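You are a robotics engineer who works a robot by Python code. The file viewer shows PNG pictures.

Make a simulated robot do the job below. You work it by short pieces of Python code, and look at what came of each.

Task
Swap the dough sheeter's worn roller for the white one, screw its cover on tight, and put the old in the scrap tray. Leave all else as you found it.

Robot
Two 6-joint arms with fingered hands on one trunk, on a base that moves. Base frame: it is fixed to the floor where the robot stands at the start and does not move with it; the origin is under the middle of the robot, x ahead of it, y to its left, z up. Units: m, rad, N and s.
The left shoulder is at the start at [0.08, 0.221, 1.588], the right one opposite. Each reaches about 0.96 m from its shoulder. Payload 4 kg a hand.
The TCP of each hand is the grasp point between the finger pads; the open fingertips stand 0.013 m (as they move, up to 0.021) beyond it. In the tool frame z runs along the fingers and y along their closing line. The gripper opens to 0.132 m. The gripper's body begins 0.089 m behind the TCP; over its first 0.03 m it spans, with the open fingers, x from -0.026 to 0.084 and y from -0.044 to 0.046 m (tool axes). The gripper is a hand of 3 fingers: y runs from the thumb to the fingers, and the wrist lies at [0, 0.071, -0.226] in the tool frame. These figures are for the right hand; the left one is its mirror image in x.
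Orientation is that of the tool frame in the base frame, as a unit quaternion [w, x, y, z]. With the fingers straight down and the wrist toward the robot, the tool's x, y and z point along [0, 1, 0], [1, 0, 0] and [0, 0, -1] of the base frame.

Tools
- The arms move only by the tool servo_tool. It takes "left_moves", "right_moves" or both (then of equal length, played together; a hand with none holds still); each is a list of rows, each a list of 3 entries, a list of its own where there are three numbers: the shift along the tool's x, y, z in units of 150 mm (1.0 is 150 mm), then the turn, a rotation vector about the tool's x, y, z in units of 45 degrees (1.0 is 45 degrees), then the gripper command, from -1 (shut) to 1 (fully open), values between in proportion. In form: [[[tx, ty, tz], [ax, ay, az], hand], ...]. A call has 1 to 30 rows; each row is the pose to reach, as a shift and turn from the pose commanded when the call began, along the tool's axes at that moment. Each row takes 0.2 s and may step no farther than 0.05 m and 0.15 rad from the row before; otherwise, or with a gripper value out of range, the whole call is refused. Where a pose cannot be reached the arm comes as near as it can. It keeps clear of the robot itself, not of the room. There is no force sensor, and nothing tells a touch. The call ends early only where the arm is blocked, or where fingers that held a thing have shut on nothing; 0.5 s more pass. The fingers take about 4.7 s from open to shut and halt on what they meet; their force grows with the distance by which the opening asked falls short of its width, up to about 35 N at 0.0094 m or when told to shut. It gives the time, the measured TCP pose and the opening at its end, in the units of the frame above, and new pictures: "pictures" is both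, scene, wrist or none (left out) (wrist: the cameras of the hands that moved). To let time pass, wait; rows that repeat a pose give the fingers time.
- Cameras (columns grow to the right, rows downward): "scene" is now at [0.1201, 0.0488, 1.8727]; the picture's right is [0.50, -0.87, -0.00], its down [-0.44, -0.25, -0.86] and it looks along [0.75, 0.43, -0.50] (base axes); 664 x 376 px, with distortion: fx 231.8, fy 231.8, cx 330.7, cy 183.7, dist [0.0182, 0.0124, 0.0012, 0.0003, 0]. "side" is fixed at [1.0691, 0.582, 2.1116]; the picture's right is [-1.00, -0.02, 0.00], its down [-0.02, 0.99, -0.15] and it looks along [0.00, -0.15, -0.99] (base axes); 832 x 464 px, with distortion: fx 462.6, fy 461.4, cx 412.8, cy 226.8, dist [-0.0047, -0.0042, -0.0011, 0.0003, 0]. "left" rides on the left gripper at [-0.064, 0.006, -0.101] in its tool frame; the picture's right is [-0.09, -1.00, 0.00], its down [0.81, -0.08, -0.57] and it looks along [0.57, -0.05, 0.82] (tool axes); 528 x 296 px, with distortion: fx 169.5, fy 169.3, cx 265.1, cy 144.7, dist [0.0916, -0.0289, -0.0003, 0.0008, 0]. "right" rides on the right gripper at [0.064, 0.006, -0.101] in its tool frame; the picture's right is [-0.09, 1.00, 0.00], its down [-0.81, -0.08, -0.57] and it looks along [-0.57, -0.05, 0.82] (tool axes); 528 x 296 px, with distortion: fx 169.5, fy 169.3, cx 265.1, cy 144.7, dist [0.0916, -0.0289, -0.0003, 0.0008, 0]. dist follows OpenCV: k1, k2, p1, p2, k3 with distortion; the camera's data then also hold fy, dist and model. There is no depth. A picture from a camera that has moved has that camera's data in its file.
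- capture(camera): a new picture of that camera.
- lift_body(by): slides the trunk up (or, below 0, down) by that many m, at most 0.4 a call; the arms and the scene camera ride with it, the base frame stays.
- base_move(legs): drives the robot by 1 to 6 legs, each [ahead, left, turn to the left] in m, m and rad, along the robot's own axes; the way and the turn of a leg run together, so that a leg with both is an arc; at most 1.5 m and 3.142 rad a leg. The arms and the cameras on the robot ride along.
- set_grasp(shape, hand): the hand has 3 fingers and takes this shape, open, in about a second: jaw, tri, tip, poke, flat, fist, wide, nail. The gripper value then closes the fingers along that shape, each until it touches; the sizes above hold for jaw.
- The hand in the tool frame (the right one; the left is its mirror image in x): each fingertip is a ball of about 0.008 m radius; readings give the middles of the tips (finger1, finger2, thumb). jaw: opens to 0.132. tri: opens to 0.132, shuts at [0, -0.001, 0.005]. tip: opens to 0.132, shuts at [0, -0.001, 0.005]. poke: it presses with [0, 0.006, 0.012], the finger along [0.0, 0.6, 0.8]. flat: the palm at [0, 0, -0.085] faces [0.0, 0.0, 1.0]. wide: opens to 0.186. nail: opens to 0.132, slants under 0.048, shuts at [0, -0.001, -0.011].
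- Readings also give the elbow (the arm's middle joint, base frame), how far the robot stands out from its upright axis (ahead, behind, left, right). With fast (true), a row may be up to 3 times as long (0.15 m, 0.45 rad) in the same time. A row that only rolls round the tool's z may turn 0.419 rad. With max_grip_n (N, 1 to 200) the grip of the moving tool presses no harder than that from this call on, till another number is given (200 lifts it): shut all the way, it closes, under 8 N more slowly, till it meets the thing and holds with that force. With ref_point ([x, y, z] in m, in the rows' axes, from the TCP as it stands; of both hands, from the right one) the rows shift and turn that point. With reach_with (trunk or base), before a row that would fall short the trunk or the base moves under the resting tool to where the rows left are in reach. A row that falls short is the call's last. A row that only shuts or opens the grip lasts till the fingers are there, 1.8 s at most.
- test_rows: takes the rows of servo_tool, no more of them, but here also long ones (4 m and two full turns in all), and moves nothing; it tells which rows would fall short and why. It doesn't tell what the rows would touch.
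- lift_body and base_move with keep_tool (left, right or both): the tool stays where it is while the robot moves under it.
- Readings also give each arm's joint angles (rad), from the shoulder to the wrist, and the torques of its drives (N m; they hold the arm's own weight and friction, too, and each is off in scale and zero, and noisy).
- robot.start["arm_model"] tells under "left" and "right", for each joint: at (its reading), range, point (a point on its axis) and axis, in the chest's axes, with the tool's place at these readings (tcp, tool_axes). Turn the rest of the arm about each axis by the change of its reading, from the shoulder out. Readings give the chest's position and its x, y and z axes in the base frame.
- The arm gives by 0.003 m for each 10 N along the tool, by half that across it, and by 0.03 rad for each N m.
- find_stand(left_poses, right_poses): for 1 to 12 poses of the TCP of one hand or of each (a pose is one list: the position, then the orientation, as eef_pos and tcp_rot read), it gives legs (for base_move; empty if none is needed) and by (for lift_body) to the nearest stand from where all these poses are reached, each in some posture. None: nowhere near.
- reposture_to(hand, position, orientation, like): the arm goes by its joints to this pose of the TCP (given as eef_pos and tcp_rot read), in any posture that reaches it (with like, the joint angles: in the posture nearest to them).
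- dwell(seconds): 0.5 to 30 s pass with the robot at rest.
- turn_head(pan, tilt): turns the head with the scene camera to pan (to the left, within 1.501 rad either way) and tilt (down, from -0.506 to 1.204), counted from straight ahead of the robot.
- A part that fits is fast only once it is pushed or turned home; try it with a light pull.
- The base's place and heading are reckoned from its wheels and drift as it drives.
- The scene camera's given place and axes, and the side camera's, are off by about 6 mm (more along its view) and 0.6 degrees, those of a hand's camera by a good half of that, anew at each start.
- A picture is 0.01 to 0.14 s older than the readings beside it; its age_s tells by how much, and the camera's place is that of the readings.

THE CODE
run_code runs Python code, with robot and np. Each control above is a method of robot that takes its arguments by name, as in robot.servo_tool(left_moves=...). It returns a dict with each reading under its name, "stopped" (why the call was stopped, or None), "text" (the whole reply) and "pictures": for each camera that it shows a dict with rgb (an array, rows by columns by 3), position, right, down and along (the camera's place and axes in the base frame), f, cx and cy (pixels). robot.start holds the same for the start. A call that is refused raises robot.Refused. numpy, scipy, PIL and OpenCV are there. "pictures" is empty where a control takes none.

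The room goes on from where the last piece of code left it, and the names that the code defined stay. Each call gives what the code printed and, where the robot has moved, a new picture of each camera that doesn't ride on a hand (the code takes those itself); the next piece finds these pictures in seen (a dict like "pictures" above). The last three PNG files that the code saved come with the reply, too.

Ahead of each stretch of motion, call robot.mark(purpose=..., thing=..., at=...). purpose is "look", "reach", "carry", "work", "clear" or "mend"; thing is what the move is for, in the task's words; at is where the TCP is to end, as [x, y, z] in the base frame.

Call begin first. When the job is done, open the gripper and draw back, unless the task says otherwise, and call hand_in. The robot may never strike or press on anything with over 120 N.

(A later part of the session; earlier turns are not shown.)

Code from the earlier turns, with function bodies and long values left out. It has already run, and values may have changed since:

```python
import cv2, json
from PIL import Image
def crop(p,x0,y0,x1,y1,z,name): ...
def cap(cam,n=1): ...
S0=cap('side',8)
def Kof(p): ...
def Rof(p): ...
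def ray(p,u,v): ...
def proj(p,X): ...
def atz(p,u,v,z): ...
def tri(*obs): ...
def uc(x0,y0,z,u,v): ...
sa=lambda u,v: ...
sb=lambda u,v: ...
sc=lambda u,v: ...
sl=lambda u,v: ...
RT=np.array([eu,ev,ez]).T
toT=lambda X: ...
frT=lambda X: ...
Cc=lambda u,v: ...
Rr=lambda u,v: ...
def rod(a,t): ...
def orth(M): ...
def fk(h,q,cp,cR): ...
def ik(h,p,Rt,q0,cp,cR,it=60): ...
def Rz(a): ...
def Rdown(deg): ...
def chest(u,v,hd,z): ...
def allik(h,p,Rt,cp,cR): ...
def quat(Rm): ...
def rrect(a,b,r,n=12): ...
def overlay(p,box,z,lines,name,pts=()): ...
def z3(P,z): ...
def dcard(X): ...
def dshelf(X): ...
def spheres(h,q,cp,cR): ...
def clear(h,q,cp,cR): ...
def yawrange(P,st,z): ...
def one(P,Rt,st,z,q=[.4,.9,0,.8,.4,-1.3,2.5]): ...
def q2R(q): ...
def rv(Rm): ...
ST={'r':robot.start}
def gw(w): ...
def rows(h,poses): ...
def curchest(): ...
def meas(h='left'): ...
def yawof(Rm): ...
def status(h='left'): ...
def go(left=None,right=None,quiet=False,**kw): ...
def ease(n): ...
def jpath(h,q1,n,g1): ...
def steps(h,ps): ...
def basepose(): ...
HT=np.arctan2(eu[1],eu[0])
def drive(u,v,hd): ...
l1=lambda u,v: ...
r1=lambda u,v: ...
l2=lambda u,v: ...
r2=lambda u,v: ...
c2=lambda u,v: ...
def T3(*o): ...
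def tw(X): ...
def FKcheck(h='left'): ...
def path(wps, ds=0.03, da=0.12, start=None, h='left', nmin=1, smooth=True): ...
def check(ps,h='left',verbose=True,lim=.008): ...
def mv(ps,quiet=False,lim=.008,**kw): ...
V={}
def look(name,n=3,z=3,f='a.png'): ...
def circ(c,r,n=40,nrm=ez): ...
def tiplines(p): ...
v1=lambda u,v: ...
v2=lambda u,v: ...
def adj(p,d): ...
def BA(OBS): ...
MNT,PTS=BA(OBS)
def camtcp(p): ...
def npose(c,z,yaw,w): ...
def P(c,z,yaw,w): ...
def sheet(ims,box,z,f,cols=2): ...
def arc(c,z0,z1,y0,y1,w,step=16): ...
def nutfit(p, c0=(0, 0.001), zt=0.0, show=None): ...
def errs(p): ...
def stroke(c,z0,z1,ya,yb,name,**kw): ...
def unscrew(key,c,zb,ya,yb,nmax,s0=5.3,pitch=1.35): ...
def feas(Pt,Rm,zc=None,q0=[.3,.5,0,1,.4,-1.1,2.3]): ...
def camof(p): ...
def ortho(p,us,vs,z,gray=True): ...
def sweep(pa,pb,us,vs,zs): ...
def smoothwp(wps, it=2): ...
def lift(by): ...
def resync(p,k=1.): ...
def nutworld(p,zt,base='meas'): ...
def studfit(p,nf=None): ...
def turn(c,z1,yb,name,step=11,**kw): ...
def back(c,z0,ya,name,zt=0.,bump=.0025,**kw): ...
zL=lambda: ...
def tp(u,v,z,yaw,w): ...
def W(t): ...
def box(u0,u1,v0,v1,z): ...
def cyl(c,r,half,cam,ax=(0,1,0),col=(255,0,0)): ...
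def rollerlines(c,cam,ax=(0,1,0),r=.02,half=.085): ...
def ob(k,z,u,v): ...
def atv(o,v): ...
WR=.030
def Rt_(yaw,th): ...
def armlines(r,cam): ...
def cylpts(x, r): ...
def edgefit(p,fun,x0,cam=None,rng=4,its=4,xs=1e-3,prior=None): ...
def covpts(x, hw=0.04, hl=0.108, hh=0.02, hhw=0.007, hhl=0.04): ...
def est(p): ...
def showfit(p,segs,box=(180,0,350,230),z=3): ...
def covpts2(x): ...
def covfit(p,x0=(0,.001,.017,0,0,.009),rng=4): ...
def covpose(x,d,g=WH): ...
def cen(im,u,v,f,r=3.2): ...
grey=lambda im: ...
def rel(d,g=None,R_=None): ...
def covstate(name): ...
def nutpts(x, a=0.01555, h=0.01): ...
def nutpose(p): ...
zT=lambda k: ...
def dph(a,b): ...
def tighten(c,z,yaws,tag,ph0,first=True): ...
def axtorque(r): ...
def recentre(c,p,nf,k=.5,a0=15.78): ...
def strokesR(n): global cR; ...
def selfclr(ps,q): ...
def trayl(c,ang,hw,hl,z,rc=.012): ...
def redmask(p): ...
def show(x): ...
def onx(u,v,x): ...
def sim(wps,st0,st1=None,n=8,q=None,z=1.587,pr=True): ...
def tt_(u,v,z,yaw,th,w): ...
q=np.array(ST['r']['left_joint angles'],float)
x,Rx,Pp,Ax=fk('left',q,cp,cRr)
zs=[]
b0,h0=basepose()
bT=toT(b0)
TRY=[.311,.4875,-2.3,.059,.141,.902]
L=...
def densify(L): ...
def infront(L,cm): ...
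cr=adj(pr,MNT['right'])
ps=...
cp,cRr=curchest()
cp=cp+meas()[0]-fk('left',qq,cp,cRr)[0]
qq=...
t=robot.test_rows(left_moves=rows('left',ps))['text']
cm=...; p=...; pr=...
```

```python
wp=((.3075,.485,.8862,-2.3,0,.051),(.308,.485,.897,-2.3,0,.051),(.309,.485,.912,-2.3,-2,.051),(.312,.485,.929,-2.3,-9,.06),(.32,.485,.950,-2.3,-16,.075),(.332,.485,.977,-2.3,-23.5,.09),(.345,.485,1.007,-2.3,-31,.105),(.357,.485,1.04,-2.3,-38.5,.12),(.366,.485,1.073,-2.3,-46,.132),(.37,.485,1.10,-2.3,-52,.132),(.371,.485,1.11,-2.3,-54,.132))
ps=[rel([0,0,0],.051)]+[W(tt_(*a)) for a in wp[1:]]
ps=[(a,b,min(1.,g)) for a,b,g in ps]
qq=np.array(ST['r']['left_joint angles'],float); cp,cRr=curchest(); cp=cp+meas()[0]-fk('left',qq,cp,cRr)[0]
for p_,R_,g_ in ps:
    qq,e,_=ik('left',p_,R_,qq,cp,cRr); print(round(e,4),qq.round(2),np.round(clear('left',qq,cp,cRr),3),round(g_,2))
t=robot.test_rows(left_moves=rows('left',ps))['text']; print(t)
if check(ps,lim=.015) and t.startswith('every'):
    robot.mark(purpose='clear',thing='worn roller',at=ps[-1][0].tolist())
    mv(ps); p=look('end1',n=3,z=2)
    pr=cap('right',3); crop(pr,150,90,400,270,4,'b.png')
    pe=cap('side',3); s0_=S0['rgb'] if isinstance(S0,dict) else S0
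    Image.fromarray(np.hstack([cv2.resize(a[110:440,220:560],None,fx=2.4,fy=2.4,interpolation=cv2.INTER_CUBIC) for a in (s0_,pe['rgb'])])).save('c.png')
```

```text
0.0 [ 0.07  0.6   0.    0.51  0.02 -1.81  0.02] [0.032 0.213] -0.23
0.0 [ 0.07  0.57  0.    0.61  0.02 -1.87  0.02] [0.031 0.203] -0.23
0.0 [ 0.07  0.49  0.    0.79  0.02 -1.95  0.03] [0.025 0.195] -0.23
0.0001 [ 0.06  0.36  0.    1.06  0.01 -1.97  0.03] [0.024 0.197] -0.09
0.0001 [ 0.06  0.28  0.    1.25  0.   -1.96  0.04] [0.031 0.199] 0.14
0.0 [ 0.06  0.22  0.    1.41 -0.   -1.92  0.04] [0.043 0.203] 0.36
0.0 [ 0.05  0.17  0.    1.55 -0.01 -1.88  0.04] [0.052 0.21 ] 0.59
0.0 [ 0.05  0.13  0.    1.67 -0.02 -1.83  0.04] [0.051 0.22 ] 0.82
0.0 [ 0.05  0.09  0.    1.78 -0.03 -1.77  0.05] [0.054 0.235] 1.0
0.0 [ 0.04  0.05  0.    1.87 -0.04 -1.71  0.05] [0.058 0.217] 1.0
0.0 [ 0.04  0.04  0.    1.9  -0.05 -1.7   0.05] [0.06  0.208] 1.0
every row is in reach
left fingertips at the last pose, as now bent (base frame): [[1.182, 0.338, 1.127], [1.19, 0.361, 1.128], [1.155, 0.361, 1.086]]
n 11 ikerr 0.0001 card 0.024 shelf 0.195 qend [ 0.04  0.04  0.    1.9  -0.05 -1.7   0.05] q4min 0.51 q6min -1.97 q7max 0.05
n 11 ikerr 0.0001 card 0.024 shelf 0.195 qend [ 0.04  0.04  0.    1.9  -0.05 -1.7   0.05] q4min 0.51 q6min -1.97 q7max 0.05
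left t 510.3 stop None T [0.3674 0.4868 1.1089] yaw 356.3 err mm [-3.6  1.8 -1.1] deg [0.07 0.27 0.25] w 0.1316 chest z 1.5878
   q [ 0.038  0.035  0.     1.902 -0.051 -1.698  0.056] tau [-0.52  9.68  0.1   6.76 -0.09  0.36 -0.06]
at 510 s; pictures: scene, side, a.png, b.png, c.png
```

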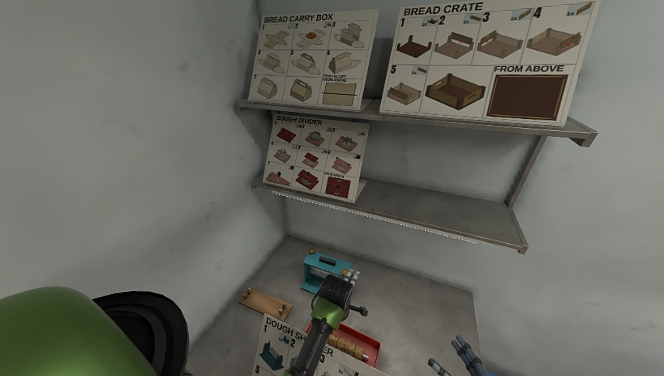

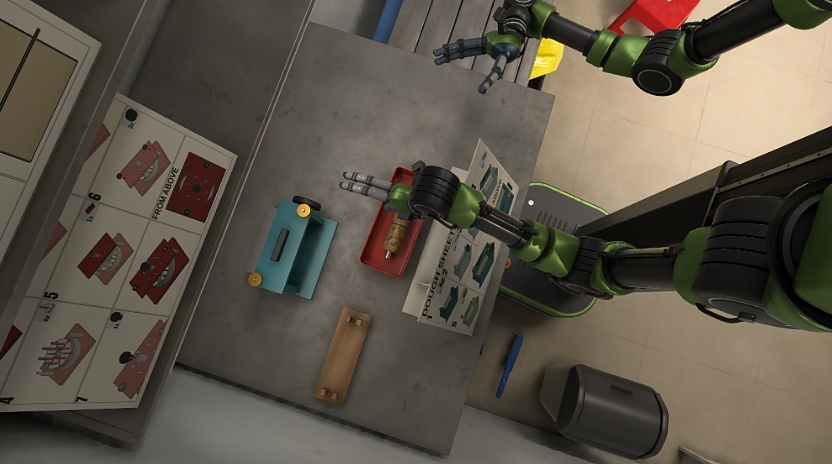

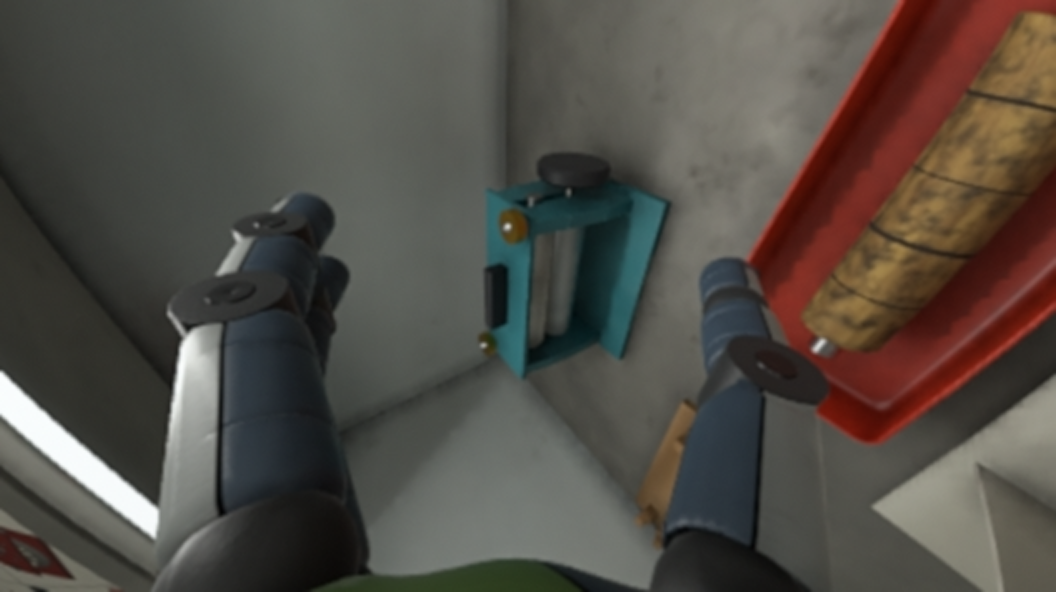

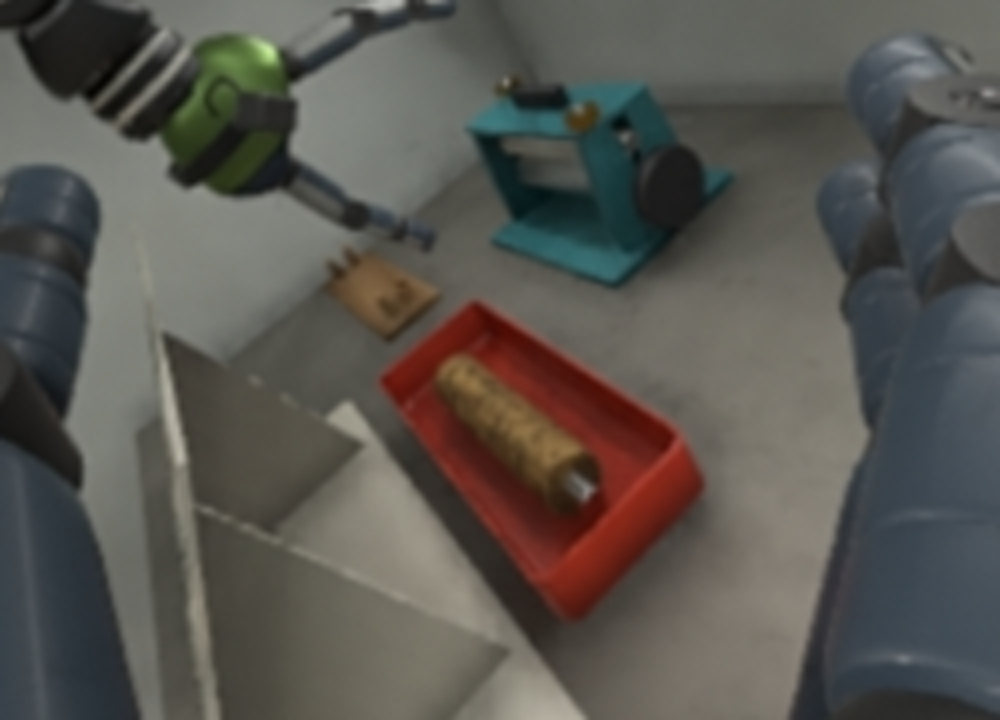

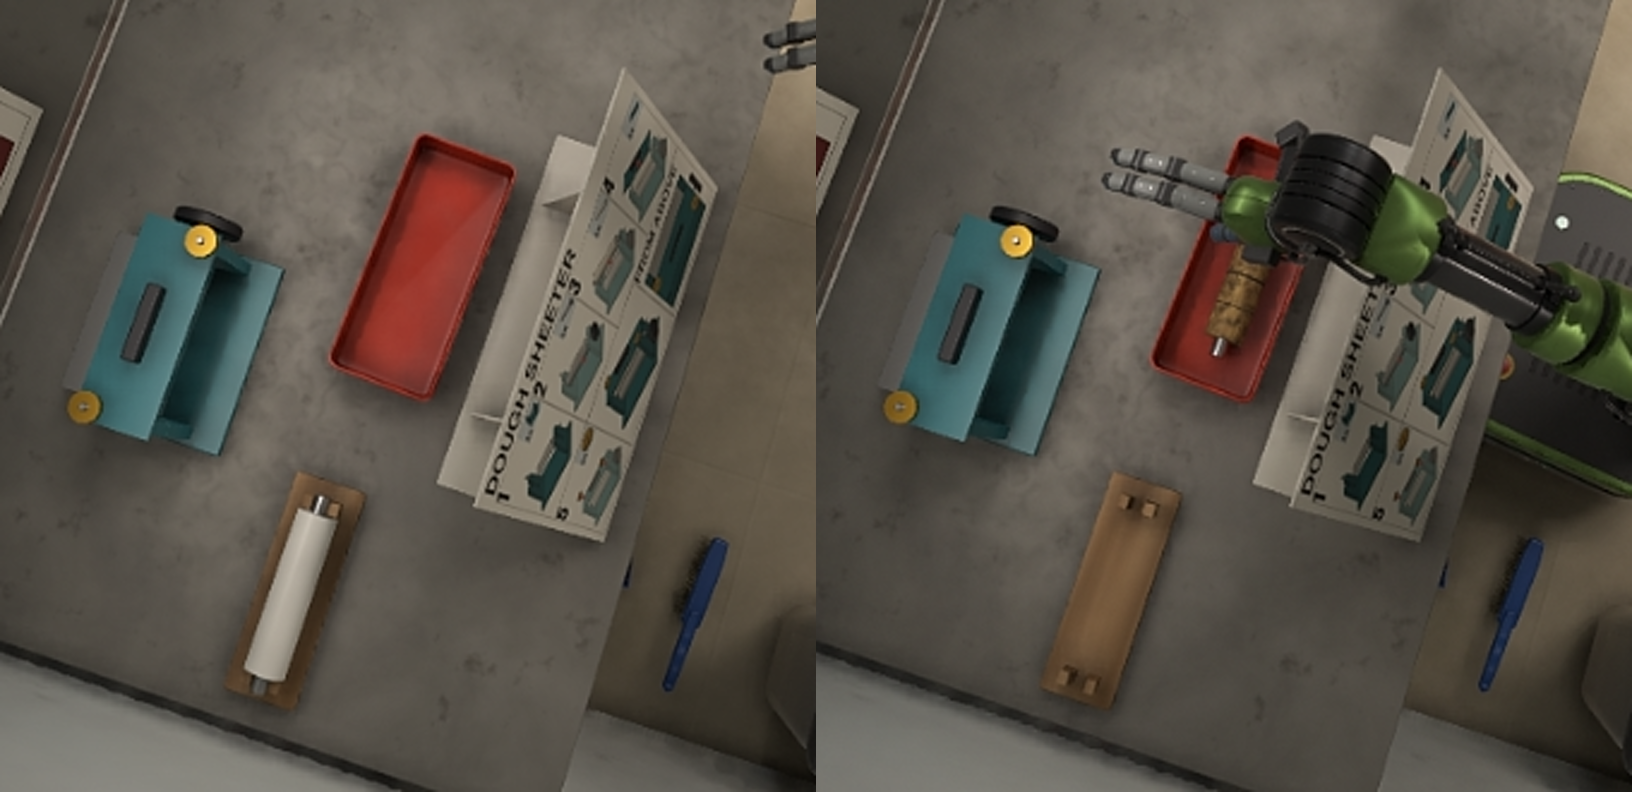

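```python
un={'L91':-90.3,'L268':-264.6,'L354':-351.2,'L440':-435.8,'L526':-522.4,'L612':-610.3,'L698':-697.1,'L784':-783.9,'L870':-868,'L956':-952.1,'L1042':-1035.9}
a=-1116.7+np.cumsum([82.1,87.1,84.4,86.4,86,81.9,83.9,83.1,88.1,84.3,86.8,86.0,85.3])
sc=dict(zip(['sL%d'%(83+85*i) for i in range(13)],a))
for nm,D in (('off',un),('on',sc)):
    v=np.array([studfit(V[k])[0]-t*1.25/360 for k,t in D.items()]); print(nm,v.round(2),np.median(v).round(3))
pe2=cap('side',3); print('still?',np.abs(pe2['rgb'][160:280,350:440].astype(float)-pe['rgb'][160:280,350:440]).mean())
sn=cap('scene',4); pl=cap('left',4); pr=cap('right',4)
def z(im,b,s): return cv2.resize((255*(im[b[1]:b[3],b[0]:b[2]]/255.)**.7).astype(np.uint8),(s,s),interpolation=cv2.INTER_CUBIC)
Image.fromarray(np.hstack([z(sn['rgb'],(292,238,362,308),560),np.rot90(z(pl['rgb'],(222,70,342,190),560),-1),z(pr['rgb'],(262,98,337,173),560)])).save('a.png')
d=np.abs(cv2.GaussianBlur(pe2['rgb'],(3,3),0).astype(float)-cv2.GaussianBlur(s0_,(3,3),0)).max(2); Image.fromarray(np.clip(d*4,0,255).astype(np.uint8)).save('b.png')
```

```text
off [4.92 4.93 4.91 4.99 4.93 4.87 4.85 4.88 4.86 4.9  4.98] 4.909
on [5.12 5.03 5.05 5.02 4.97 5.07 4.92 5.07 5.08 5.02 4.97 4.98 4.93] 5.017
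still? 0.4822222222222222
at 510 s; pictures: a.png, b.png
```

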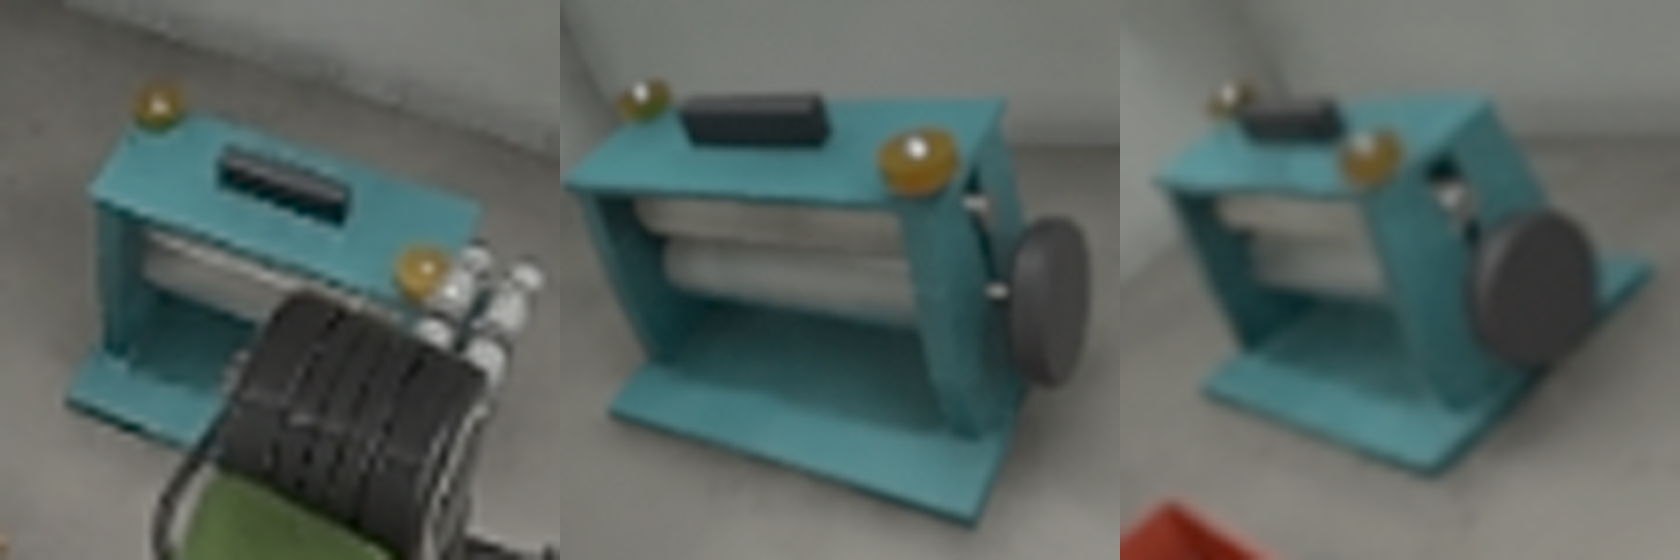

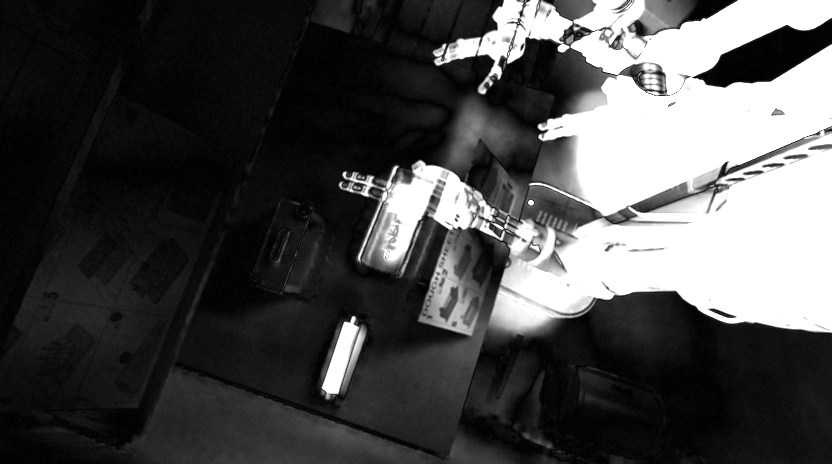

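Request:
hand_in()

```text
Handed in.
```

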